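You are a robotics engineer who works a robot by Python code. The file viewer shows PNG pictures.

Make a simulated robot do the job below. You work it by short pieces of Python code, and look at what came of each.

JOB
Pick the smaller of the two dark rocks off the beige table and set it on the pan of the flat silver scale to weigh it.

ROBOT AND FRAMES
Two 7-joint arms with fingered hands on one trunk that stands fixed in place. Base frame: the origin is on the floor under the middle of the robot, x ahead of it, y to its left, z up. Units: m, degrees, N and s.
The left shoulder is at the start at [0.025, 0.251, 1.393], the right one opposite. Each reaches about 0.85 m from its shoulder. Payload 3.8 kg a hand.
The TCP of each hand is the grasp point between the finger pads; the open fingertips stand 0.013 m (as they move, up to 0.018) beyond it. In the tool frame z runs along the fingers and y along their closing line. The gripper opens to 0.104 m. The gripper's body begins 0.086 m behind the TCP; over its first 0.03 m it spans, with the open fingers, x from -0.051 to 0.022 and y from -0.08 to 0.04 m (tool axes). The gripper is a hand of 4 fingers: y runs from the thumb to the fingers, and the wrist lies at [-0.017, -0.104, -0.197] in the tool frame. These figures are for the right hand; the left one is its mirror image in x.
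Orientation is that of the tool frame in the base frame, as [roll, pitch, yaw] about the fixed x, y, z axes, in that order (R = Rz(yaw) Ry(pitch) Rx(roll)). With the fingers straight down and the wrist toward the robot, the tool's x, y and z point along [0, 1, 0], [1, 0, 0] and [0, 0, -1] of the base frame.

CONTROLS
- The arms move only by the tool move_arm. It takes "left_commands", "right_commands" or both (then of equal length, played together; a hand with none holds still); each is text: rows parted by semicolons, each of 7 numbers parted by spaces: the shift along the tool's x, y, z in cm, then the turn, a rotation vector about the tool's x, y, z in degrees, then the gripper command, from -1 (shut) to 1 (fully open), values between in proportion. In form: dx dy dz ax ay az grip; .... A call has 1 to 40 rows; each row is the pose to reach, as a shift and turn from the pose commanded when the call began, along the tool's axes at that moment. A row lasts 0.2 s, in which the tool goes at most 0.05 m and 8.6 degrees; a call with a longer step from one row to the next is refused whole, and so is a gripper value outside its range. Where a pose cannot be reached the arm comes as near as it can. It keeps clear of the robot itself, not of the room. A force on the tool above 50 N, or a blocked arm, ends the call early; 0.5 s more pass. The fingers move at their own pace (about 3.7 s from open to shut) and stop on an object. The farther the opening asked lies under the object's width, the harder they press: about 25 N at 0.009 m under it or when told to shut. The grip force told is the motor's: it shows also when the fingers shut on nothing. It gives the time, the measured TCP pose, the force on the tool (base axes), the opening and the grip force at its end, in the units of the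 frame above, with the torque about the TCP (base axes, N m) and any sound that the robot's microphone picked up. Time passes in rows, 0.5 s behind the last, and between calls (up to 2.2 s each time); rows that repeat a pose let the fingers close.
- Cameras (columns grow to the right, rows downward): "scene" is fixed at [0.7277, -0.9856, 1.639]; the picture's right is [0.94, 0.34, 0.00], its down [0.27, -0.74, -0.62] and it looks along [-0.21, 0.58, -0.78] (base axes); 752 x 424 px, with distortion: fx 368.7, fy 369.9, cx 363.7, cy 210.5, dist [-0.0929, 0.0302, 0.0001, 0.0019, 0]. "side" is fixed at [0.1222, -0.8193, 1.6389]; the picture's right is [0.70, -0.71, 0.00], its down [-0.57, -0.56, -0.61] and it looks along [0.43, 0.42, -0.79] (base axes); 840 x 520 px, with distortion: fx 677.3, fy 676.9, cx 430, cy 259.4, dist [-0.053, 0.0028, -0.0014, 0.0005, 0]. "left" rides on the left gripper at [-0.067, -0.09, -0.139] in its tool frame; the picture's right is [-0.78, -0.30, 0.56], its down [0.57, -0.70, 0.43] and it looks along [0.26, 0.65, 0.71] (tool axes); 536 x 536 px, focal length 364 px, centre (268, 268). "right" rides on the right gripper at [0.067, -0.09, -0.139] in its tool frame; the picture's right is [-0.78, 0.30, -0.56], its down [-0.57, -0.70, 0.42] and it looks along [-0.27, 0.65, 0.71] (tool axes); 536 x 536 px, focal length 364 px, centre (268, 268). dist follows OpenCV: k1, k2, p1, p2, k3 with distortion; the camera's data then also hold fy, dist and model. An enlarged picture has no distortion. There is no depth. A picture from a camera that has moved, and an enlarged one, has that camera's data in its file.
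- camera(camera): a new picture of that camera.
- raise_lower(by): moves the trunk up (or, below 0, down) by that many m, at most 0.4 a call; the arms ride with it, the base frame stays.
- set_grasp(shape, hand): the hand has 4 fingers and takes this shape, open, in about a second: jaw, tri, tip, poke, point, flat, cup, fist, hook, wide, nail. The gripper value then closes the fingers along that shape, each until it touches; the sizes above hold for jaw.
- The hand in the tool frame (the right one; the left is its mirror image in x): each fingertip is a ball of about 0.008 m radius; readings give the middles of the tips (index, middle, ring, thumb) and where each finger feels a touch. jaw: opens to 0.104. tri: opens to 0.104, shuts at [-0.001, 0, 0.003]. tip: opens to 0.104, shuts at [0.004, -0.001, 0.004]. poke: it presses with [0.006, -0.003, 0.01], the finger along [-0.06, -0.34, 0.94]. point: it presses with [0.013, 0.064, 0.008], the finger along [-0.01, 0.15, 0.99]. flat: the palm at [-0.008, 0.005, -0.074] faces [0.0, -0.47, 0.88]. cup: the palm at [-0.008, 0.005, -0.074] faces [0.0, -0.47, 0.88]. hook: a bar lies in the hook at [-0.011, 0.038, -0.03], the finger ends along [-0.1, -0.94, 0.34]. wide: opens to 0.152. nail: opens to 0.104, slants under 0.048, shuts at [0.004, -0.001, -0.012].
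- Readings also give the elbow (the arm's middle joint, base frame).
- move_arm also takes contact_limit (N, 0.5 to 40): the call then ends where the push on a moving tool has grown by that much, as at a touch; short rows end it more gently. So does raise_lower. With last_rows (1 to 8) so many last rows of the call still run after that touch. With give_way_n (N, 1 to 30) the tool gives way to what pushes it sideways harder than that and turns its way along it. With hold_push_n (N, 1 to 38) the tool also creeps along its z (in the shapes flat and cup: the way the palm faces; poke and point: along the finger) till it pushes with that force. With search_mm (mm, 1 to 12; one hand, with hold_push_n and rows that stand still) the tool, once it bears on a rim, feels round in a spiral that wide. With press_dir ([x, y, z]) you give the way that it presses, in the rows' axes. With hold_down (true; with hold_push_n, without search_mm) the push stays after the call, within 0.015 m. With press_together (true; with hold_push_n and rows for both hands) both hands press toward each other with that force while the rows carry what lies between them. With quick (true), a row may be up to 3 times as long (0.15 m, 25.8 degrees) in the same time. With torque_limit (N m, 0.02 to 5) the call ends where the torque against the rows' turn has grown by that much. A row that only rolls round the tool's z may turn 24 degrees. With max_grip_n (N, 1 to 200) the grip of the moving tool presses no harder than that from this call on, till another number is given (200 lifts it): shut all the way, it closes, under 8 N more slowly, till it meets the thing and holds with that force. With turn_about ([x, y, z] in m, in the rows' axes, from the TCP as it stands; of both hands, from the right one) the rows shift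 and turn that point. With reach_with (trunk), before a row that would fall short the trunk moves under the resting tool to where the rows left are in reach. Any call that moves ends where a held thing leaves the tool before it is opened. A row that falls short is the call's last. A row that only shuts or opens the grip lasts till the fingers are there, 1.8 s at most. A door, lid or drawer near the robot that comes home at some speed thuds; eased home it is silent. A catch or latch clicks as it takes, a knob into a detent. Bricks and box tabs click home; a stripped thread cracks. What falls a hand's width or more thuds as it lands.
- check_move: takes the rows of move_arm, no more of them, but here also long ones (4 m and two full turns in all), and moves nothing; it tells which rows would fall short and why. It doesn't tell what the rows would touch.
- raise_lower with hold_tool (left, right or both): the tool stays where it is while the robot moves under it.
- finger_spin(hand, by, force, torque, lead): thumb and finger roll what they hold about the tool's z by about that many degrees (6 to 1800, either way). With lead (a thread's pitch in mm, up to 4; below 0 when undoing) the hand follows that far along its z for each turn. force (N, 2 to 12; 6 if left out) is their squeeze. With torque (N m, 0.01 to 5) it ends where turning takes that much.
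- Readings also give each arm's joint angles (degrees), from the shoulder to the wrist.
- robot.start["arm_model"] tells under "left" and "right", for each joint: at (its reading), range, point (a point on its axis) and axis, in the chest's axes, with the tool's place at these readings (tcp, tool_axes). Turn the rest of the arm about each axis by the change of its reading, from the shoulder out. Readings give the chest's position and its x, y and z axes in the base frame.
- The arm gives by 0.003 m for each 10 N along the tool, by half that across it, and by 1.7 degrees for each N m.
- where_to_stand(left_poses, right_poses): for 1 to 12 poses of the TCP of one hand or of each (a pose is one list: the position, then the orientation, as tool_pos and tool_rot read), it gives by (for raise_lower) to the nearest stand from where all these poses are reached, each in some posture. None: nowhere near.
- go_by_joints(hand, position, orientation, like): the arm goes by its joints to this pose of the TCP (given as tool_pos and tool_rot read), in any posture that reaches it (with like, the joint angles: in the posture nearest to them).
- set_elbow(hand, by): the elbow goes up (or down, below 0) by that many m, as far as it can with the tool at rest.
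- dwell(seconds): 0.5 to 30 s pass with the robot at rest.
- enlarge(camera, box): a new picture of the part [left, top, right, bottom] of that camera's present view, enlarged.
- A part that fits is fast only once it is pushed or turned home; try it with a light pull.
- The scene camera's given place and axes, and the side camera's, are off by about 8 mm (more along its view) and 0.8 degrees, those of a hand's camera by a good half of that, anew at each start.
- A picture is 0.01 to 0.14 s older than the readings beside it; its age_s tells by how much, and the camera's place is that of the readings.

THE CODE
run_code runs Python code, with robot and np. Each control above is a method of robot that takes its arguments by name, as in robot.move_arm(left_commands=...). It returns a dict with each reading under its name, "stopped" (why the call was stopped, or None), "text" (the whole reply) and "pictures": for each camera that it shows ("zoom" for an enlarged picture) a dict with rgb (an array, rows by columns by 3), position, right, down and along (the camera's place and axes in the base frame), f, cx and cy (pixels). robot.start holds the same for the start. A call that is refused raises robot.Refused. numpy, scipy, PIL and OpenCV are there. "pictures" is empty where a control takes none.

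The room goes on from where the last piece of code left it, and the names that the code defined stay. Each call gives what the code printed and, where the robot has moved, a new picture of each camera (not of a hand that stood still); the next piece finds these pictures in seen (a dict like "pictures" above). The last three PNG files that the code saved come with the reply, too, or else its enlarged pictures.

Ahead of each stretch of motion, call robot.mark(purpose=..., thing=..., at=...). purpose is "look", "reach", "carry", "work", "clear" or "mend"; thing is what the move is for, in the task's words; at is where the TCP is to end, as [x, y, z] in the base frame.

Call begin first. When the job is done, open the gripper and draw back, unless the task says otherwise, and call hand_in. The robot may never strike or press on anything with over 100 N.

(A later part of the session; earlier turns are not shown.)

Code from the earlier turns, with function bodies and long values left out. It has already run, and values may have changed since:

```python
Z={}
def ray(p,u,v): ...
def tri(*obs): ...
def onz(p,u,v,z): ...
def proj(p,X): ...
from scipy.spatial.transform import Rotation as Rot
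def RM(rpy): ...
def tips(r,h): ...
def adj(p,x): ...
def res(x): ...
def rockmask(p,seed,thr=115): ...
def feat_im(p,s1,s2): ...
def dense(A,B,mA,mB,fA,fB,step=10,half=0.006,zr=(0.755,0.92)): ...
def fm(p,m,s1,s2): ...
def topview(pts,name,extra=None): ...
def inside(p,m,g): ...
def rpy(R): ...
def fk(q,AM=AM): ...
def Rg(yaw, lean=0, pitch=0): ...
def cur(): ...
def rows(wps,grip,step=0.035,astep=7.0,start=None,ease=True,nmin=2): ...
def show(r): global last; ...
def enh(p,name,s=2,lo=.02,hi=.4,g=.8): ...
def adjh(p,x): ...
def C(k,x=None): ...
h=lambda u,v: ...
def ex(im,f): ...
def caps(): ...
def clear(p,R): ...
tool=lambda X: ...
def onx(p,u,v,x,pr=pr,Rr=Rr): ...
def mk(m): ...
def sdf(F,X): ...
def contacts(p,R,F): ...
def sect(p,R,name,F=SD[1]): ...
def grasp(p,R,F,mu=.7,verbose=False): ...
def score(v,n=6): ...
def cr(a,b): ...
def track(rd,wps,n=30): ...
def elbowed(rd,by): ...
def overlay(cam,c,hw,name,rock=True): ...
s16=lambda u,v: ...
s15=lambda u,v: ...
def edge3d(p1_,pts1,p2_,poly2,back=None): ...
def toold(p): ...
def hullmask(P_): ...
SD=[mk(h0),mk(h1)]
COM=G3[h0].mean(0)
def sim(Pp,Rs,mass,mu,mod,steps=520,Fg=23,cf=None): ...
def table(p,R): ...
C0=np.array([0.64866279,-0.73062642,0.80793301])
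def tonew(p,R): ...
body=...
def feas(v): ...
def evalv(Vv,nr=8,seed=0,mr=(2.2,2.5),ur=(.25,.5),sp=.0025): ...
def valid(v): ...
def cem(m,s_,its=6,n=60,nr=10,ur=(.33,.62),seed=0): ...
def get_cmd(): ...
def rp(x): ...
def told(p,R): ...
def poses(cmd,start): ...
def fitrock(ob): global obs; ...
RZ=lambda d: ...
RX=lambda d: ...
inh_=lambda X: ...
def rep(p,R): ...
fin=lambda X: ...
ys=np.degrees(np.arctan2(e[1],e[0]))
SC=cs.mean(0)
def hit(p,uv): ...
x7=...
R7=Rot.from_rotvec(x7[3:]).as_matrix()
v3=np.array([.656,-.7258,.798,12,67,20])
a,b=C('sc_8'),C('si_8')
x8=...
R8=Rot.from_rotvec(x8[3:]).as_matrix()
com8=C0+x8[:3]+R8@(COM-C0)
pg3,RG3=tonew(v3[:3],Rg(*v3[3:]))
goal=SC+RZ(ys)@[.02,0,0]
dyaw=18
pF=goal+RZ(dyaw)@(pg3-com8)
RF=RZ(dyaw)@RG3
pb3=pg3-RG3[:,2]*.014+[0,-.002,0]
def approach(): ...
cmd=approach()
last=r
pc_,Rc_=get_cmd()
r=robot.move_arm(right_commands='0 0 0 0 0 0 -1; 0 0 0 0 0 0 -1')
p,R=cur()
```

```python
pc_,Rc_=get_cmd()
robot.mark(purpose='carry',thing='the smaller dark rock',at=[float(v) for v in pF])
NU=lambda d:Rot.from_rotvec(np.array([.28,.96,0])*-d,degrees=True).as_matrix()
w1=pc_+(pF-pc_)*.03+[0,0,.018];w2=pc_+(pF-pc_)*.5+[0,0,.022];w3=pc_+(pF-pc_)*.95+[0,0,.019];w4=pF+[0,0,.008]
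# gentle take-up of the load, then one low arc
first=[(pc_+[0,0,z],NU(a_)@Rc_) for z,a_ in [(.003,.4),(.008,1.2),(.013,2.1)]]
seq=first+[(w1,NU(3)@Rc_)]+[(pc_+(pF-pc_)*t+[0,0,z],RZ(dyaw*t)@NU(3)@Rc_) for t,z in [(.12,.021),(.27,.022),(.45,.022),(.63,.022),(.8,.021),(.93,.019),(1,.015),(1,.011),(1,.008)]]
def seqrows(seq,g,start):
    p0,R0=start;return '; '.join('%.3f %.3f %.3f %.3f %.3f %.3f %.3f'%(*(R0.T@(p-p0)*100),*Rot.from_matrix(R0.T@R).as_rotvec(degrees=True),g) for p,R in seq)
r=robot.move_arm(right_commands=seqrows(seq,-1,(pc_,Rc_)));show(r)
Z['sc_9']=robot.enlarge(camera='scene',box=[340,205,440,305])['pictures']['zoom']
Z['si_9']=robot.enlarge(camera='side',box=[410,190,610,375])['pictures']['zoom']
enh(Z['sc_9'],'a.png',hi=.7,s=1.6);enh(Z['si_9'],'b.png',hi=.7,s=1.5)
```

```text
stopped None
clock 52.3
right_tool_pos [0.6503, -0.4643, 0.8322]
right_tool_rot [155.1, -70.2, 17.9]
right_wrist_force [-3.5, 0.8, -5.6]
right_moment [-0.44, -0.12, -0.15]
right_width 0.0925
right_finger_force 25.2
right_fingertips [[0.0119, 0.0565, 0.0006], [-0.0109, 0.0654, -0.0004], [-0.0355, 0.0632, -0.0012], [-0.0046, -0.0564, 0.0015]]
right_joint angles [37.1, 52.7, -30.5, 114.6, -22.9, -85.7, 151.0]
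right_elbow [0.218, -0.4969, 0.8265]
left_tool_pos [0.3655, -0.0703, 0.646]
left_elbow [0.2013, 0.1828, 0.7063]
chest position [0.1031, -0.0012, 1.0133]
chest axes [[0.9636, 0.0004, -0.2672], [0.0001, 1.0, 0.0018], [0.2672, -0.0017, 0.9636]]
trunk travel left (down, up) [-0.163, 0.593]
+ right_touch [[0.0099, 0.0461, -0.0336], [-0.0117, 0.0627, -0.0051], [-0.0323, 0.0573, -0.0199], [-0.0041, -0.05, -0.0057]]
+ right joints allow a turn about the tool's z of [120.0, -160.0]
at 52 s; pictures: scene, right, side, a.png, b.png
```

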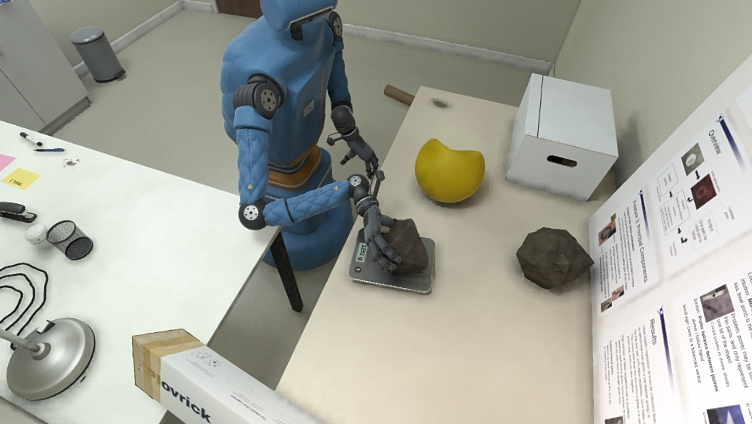

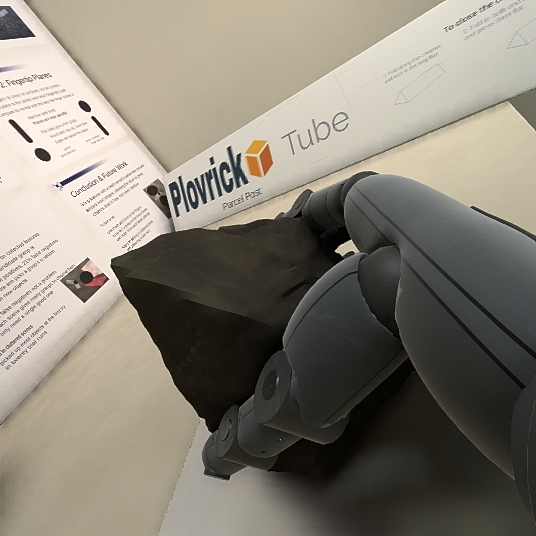

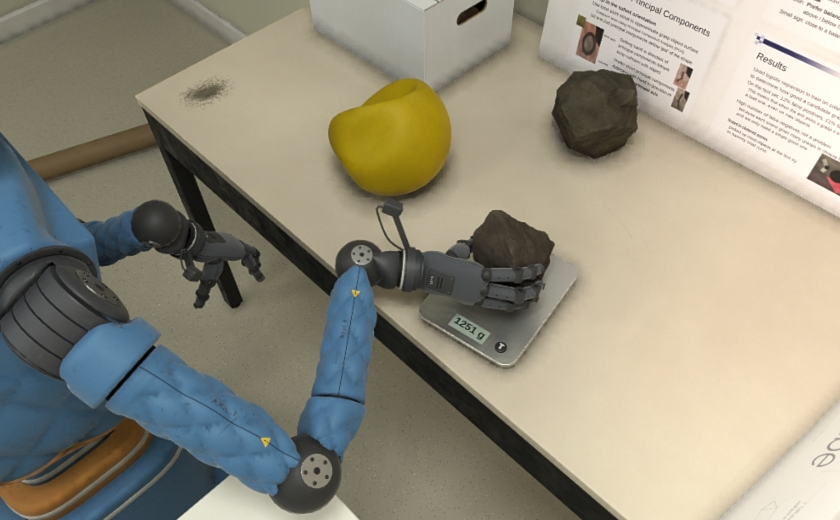

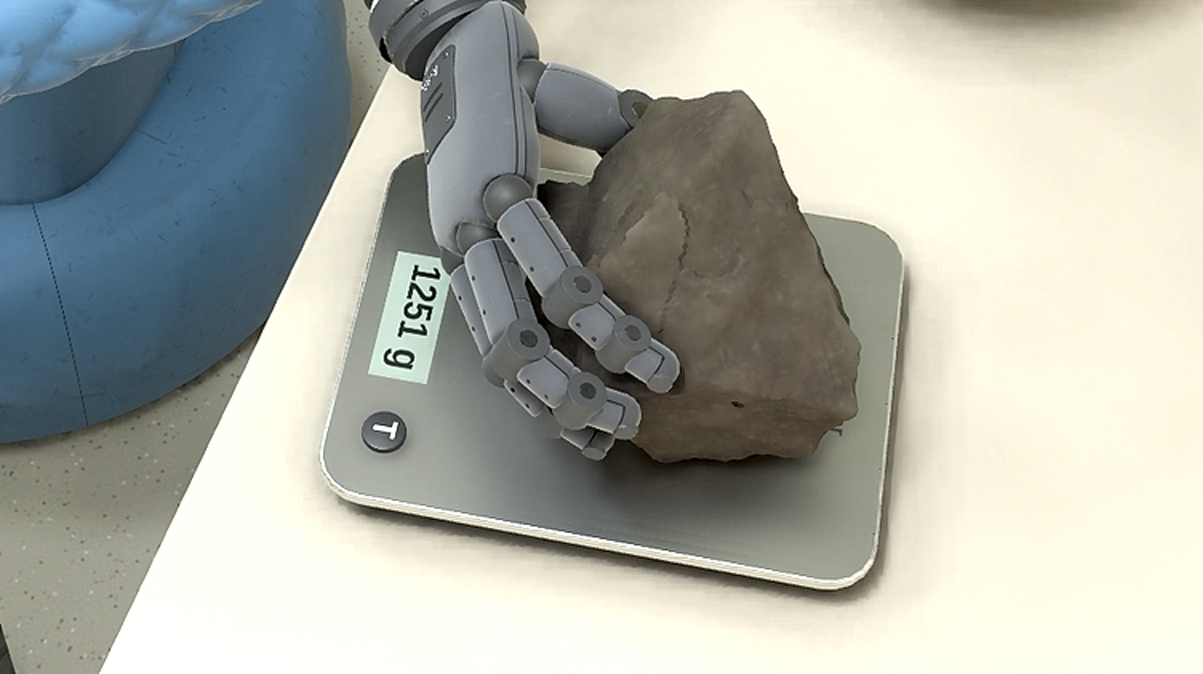

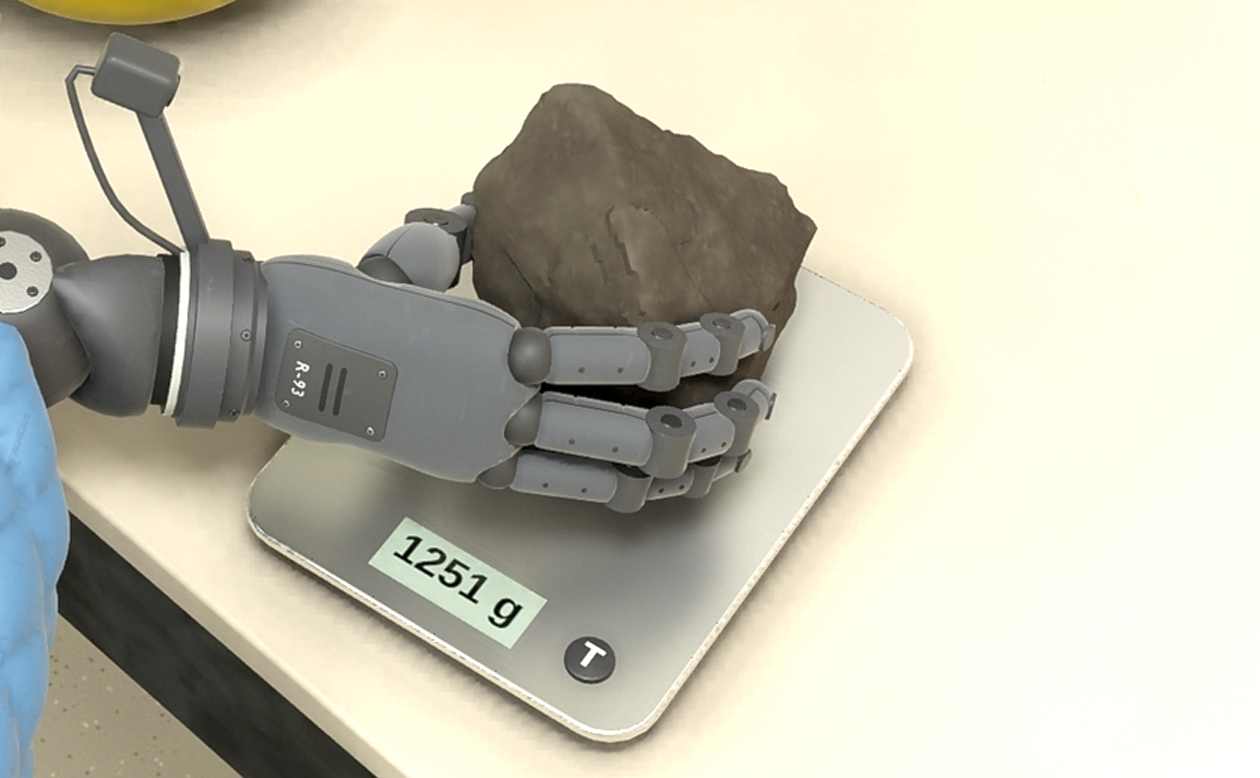

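```python
pE=np.array([.555,-.50,.97])
robot.mark(purpose='clear',thing='the smaller dark rock',at=[float(v) for v in pE])
r=robot.move_arm(right_commands='0 0 0 0 0 0 1');show(r)
Z['sc_10']=robot.enlarge(camera='scene',box=[340,205,440,305])['pictures']['zoom']
Z['si_10']=robot.enlarge(camera='side',box=[410,190,610,375])['pictures']['zoom']
enh(Z['sc_10'],'a.png',hi=.7,s=1.6);enh(Z['si_10'],'b.png',hi=.7,s=1.5)
a,b=C('sc_9'),C('si_9');xr=np.array([0,.26,.02,0,0,0])
x9=fitrock([('cR',a,s16(857,415)),('cR',b,s15(817,228)),('tL',a,s16(660,98)),('cj',a,s16(692,272)),('ck',b,s15(611,215)),('c2',b,s15(631,272))])
tz=np.r_[x9[:2],.019];Rz=RZ(np.degrees(x9[5]))
pc_,Rc_=get_cmd()
RE=Rg(30,50,15)
wp=[(pc_-Rc_[:,2]*.045+[0,0,.022],Rc_),(pE,RE)]
cmd=rows(wp,1,step=.022,astep=5,start=(pc_,Rc_))
for p,R in poses(cmd,(pc_,Rc_)): print(p.round(3),np.round(contacts(*told(p,R),SD[1])[1:3],4))
track(last,wp,n=8);print(robot.check_move(right_commands=cmd)['text'])
```

```text
stopped None
clock 55.1
right_tool_pos [0.6482, -0.4623, 0.8332]
right_tool_rot [154.3, -70.6, 18.7]
right_wrist_force [0.1, 0.3, 0.0]
right_moment [0.02, -0.02, -0.01]
right_width 0.1506
right_finger_force 0.1
right_fingertips [[0.0155, 0.0829, -0.0139], [-0.0111, 0.0838, -0.0124], [-0.0367, 0.0832, -0.017], [0.0001, -0.0838, -0.0144]]
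right_joint angles [36.8, 52.7, -30.2, 114.9, -23.4, -85.6, 151.2]
right_elbow [0.2174, -0.4972, 0.8228]
left_tool_pos [0.3655, -0.0703, 0.6458]
left_elbow [0.2013, 0.1828, 0.7063]
chest position [0.1032, -0.0009, 1.0132]
chest axes [[0.9636, 0.0004, -0.2674], [0.0, 1.0, 0.0015], [0.2674, -0.0015, 0.9636]]
trunk travel left (down, up) [-0.163, 0.593]
+ left_mean force [0.1, -0.16, -0.05]
+ right_mean force [-0.14, 0.17, -4.42]
+ right joints allow a turn about the tool's z of [120.0, -160.0]
[-0.0041  0.2645  0.0216] [ 4.   2.1 -0. ] 1.8
lowest [[0.649, -0.51, 0.779], [0.689, -0.484, 0.78], [0.648, -0.515, 0.783], [0.594, -0.477, 0.784], [0.587, -0.486, 0.785], [0.634, -0.432, 0.785]]
[ 0.64  -0.463  0.833] [0.0156 0.012 ]
[ 0.628 -0.461  0.842] [0.0288 0.0181]
[ 0.616 -0.459  0.853] [0.0432 0.0283]
[ 0.605 -0.458  0.866] [0.0574 0.0358]
[ 0.594 -0.459  0.88 ] [0.0733 0.0398]
[ 0.584 -0.463  0.896] [0.0913 0.0471]
[ 0.575 -0.469  0.912] [0.1057 0.0592]
[ 0.567 -0.476  0.929] [0.1197 0.0741]
[ 0.562 -0.485  0.944] [0.1336 0.0901]
[ 0.558 -0.493  0.958] [0.1406 0.1058]
[ 0.555 -0.5    0.97 ] [0.1407 0.1198]
[ 33.  58. -26. 125. -18. -92. 150.] elbow [ 0.199 -0.517  0.845] wrist [ 0.428 -0.331  0.895]
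[ 35. 119. -26. 131.  33. -51. 155.] elbow [ 0.096 -0.536  1.157] wrist [ 0.362 -0.436  1.062]
every row is in reach
right fingertips at the last pose, as now bent (base frame): [[0.578, -0.575, 1.004], [0.565, -0.584, 0.984], [0.547, -0.592, 0.966], [0.518, -0.423, 0.965]]
at 55 s; pictures: scene, right, side, a.png, b.png
```

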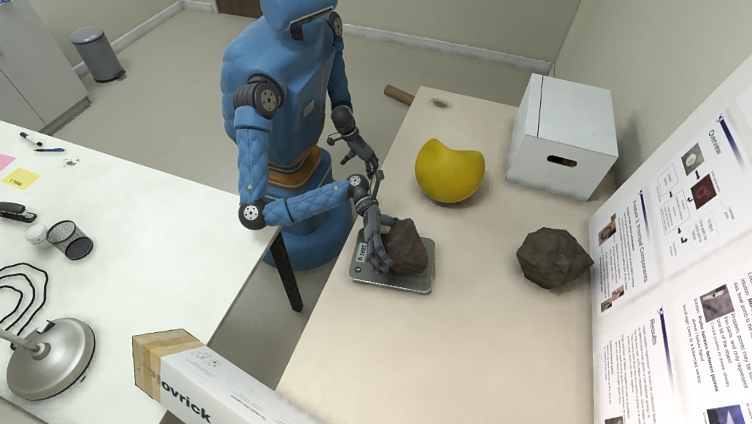

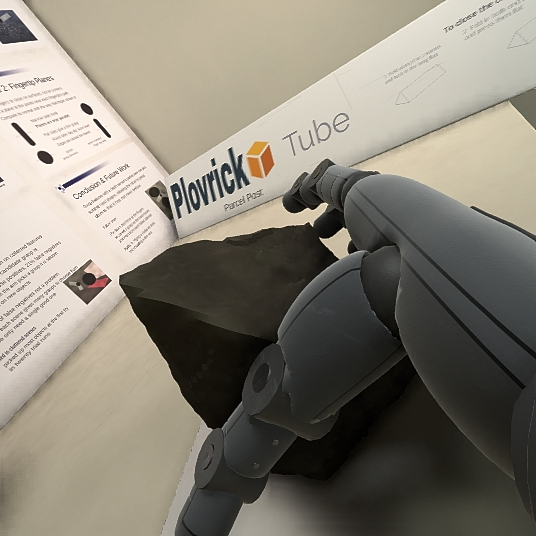

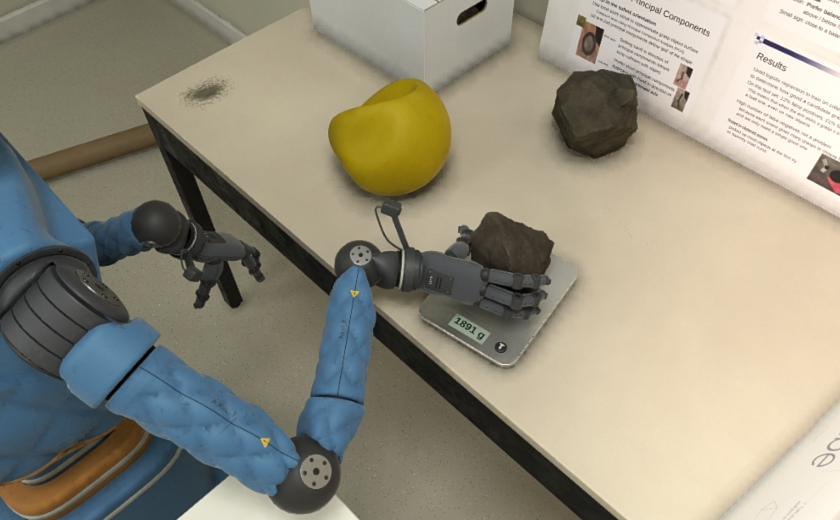

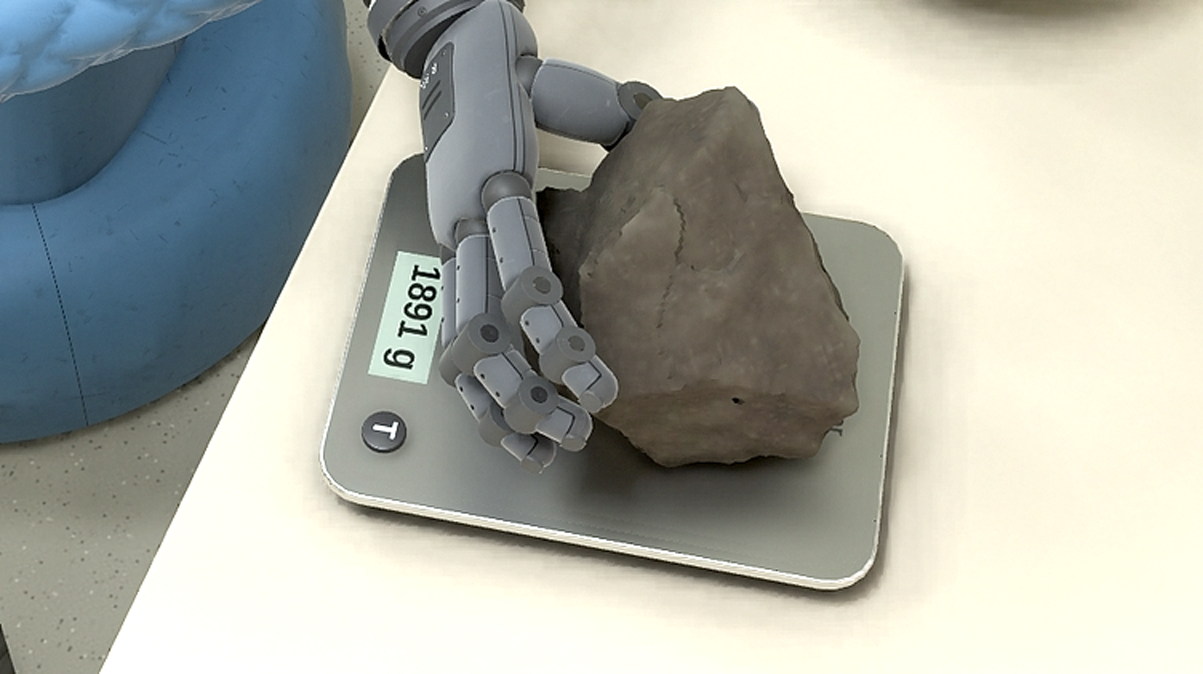

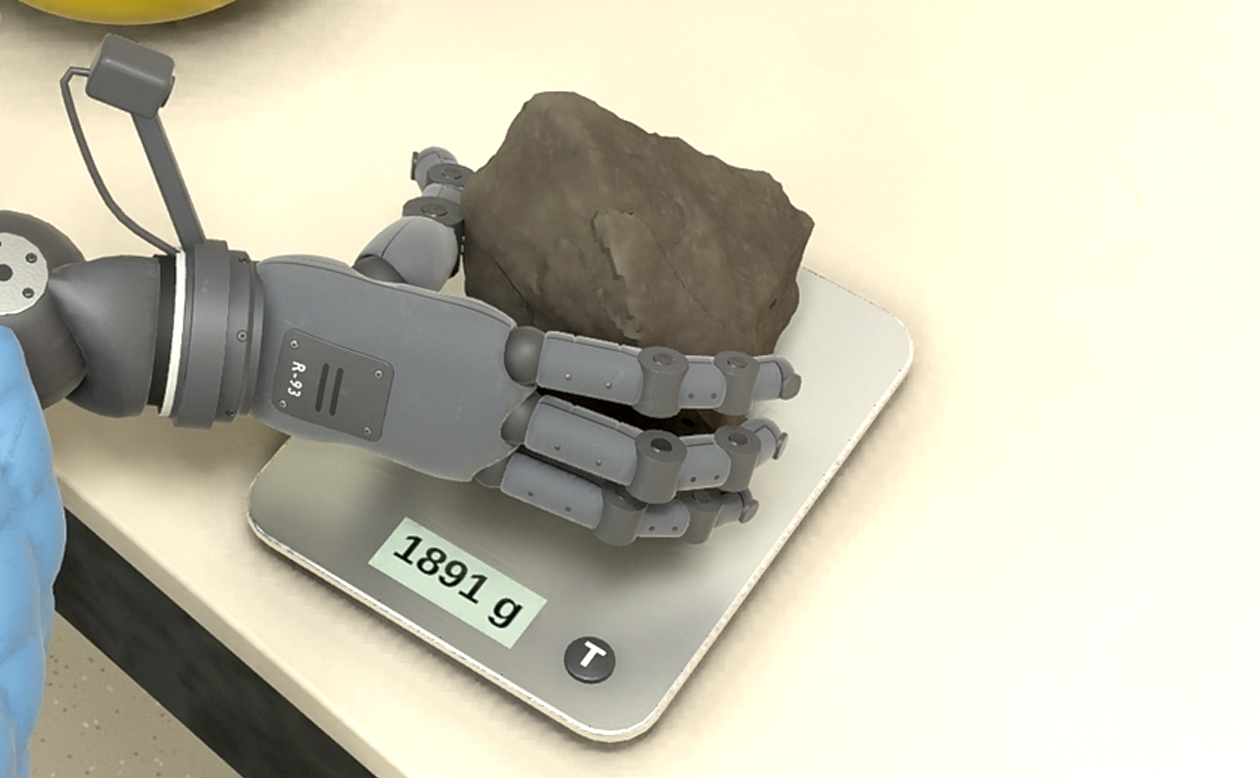

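```python
import io,contextlib,re
opts=[]
for RE in [Rc_,RZ(10)@Rc_,Rg(20,72,25),Rg(14,65,28)]:
    wp=[(pc_-Rc_[:,2]*.045+[0,0,.022],Rc_),(pE,RE)]
    f=io.StringIO()
    with contextlib.redirect_stdout(f): track(last,wp,n=10)
    t=f.getvalue().splitlines()[-1];print(t);ez=float(re.search(r'elbow \[(.*?)\]',t).group(1).split()[2]);opts.append((ez,wp))
ez,wp=opts[1] if .83<opts[1][0]<1.0 else min(opts,key=lambda o_:abs(o_[0]-.9))
cmd=rows(wp,1,step=.022,astep=5,start=(pc_,Rc_))
ck=robot.check_move(right_commands=cmd);print(ck['text'])
assert 'every row is in reach' in ck['text'] and ez>.83 and min(min(contacts(*told(p,R),SD[1])[1:3]) for p,R in poses(cmd,(pc_,Rc_)))>.008
r=robot.move_arm(right_commands=cmd);show(r)
z1=robot.enlarge(camera='scene',box=[335,205,445,305]);z2=robot.enlarge(camera='side',box=[400,190,610,380])
```

```text
[ 18.  82.   1. 137.   6. -94. 155.] elbow [ 0.152 -0.568  0.963] wrist [ 0.375 -0.373  1.004]
[ 62. 100. -51. 137.  10. -74. 168.] elbow [ 0.109 -0.57   1.046] wrist [ 0.356 -0.406  1.004]
[  2.  82.  14. 137.   4. -90. 158.] elbow [ 0.14  -0.569  0.967] wrist [ 0.369 -0.379  0.995]
[  38.   70.  -14.  135.   -2. -106.  139.] elbow [ 0.193 -0.548  0.91 ] wrist [ 0.394 -0.35   1.007]
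every row is in reach
right fingertips at the last pose, as now bent (base frame): [[0.532, -0.574, 1.005], [0.522, -0.578, 0.982], [0.508, -0.579, 0.959], [0.559, -0.416, 0.959]]
stopped None
clock 57.8
right_tool_pos [0.5548, -0.4999, 0.9708]
right_tool_rot [152.2, -64.7, 14.0]
right_wrist_force [-0.2, 0.2, -0.2]
right_moment [0.0, 0.0, 0.01]
right_width 0.151
right_finger_force 0.1
right_fingertips [[0.0155, 0.0829, -0.0139], [-0.0111, 0.0838, -0.0124], [-0.0367, 0.0832, -0.017], [0.0001, -0.0838, -0.0144]]
right_joint angles [39.2, 68.7, -14.3, 135.9, -1.5, -107.4, 137.6]
right_elbow [0.1968, -0.5473, 0.9061]
left_tool_pos [0.3656, -0.0703, 0.646]
left_elbow [0.2041, 0.1794, 0.7044]
chest position [0.1031, -0.0011, 1.0129]
chest axes [[0.9635, 0.0004, -0.2676], [0.0, 1.0, 0.0016], [0.2676, -0.0016, 0.9635]]
trunk travel left (down, up) [-0.163, 0.593]
+ right joints allow a turn about the tool's z of [30.0, -210.0]
at 58 s; pictures: scene, right, side, 245_zoom.png, 246_zoom.png
```

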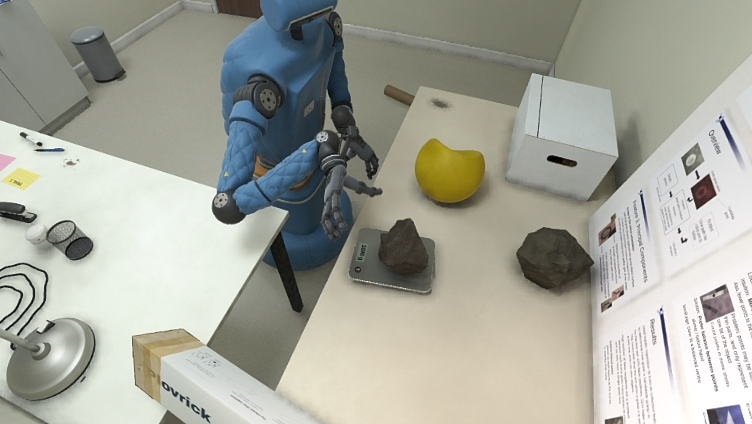

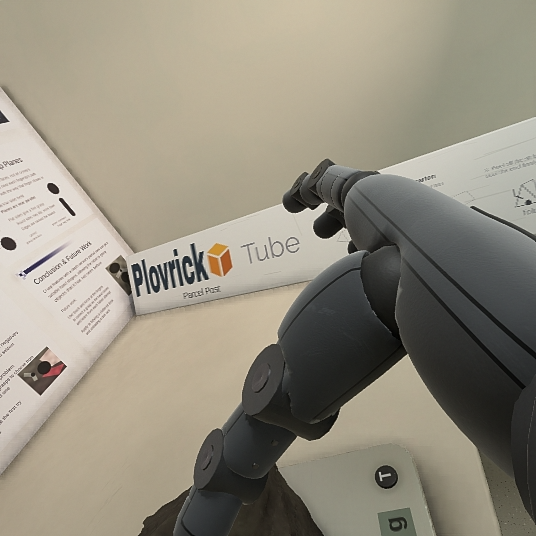

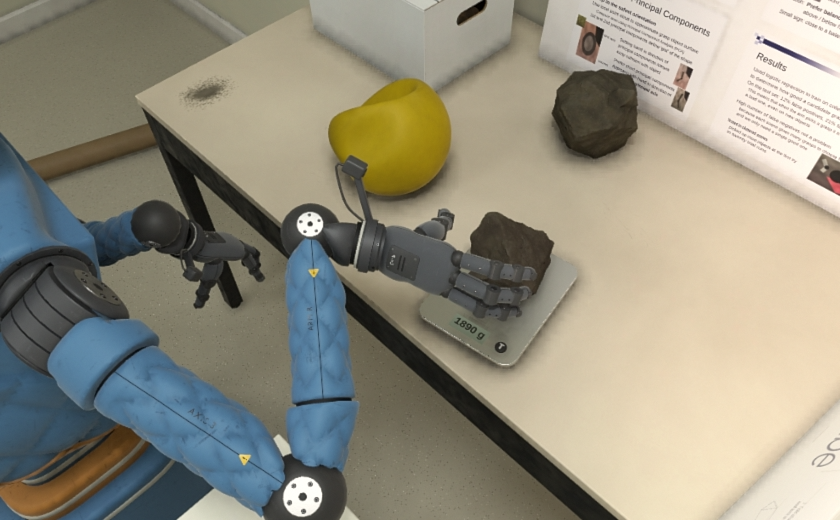

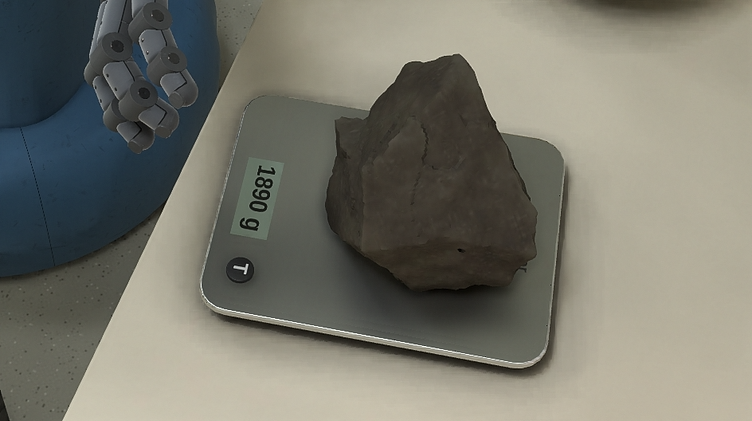

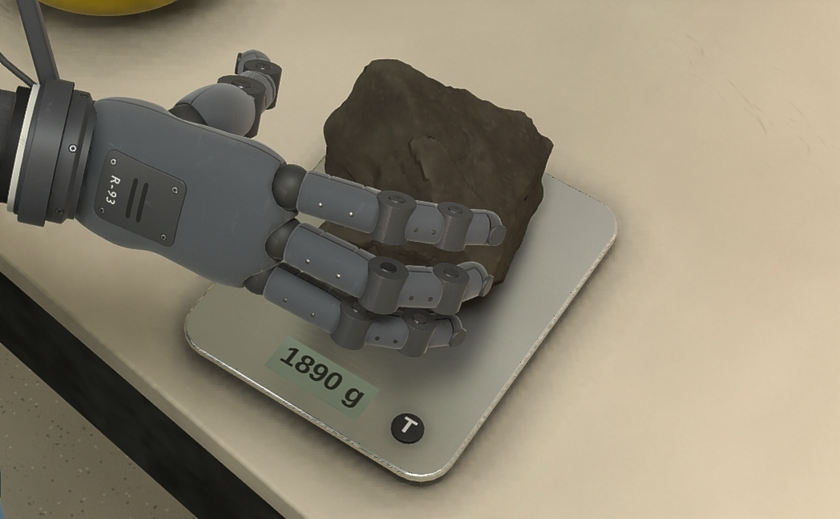

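Request:
hand_in()

```text
Handed in.
```

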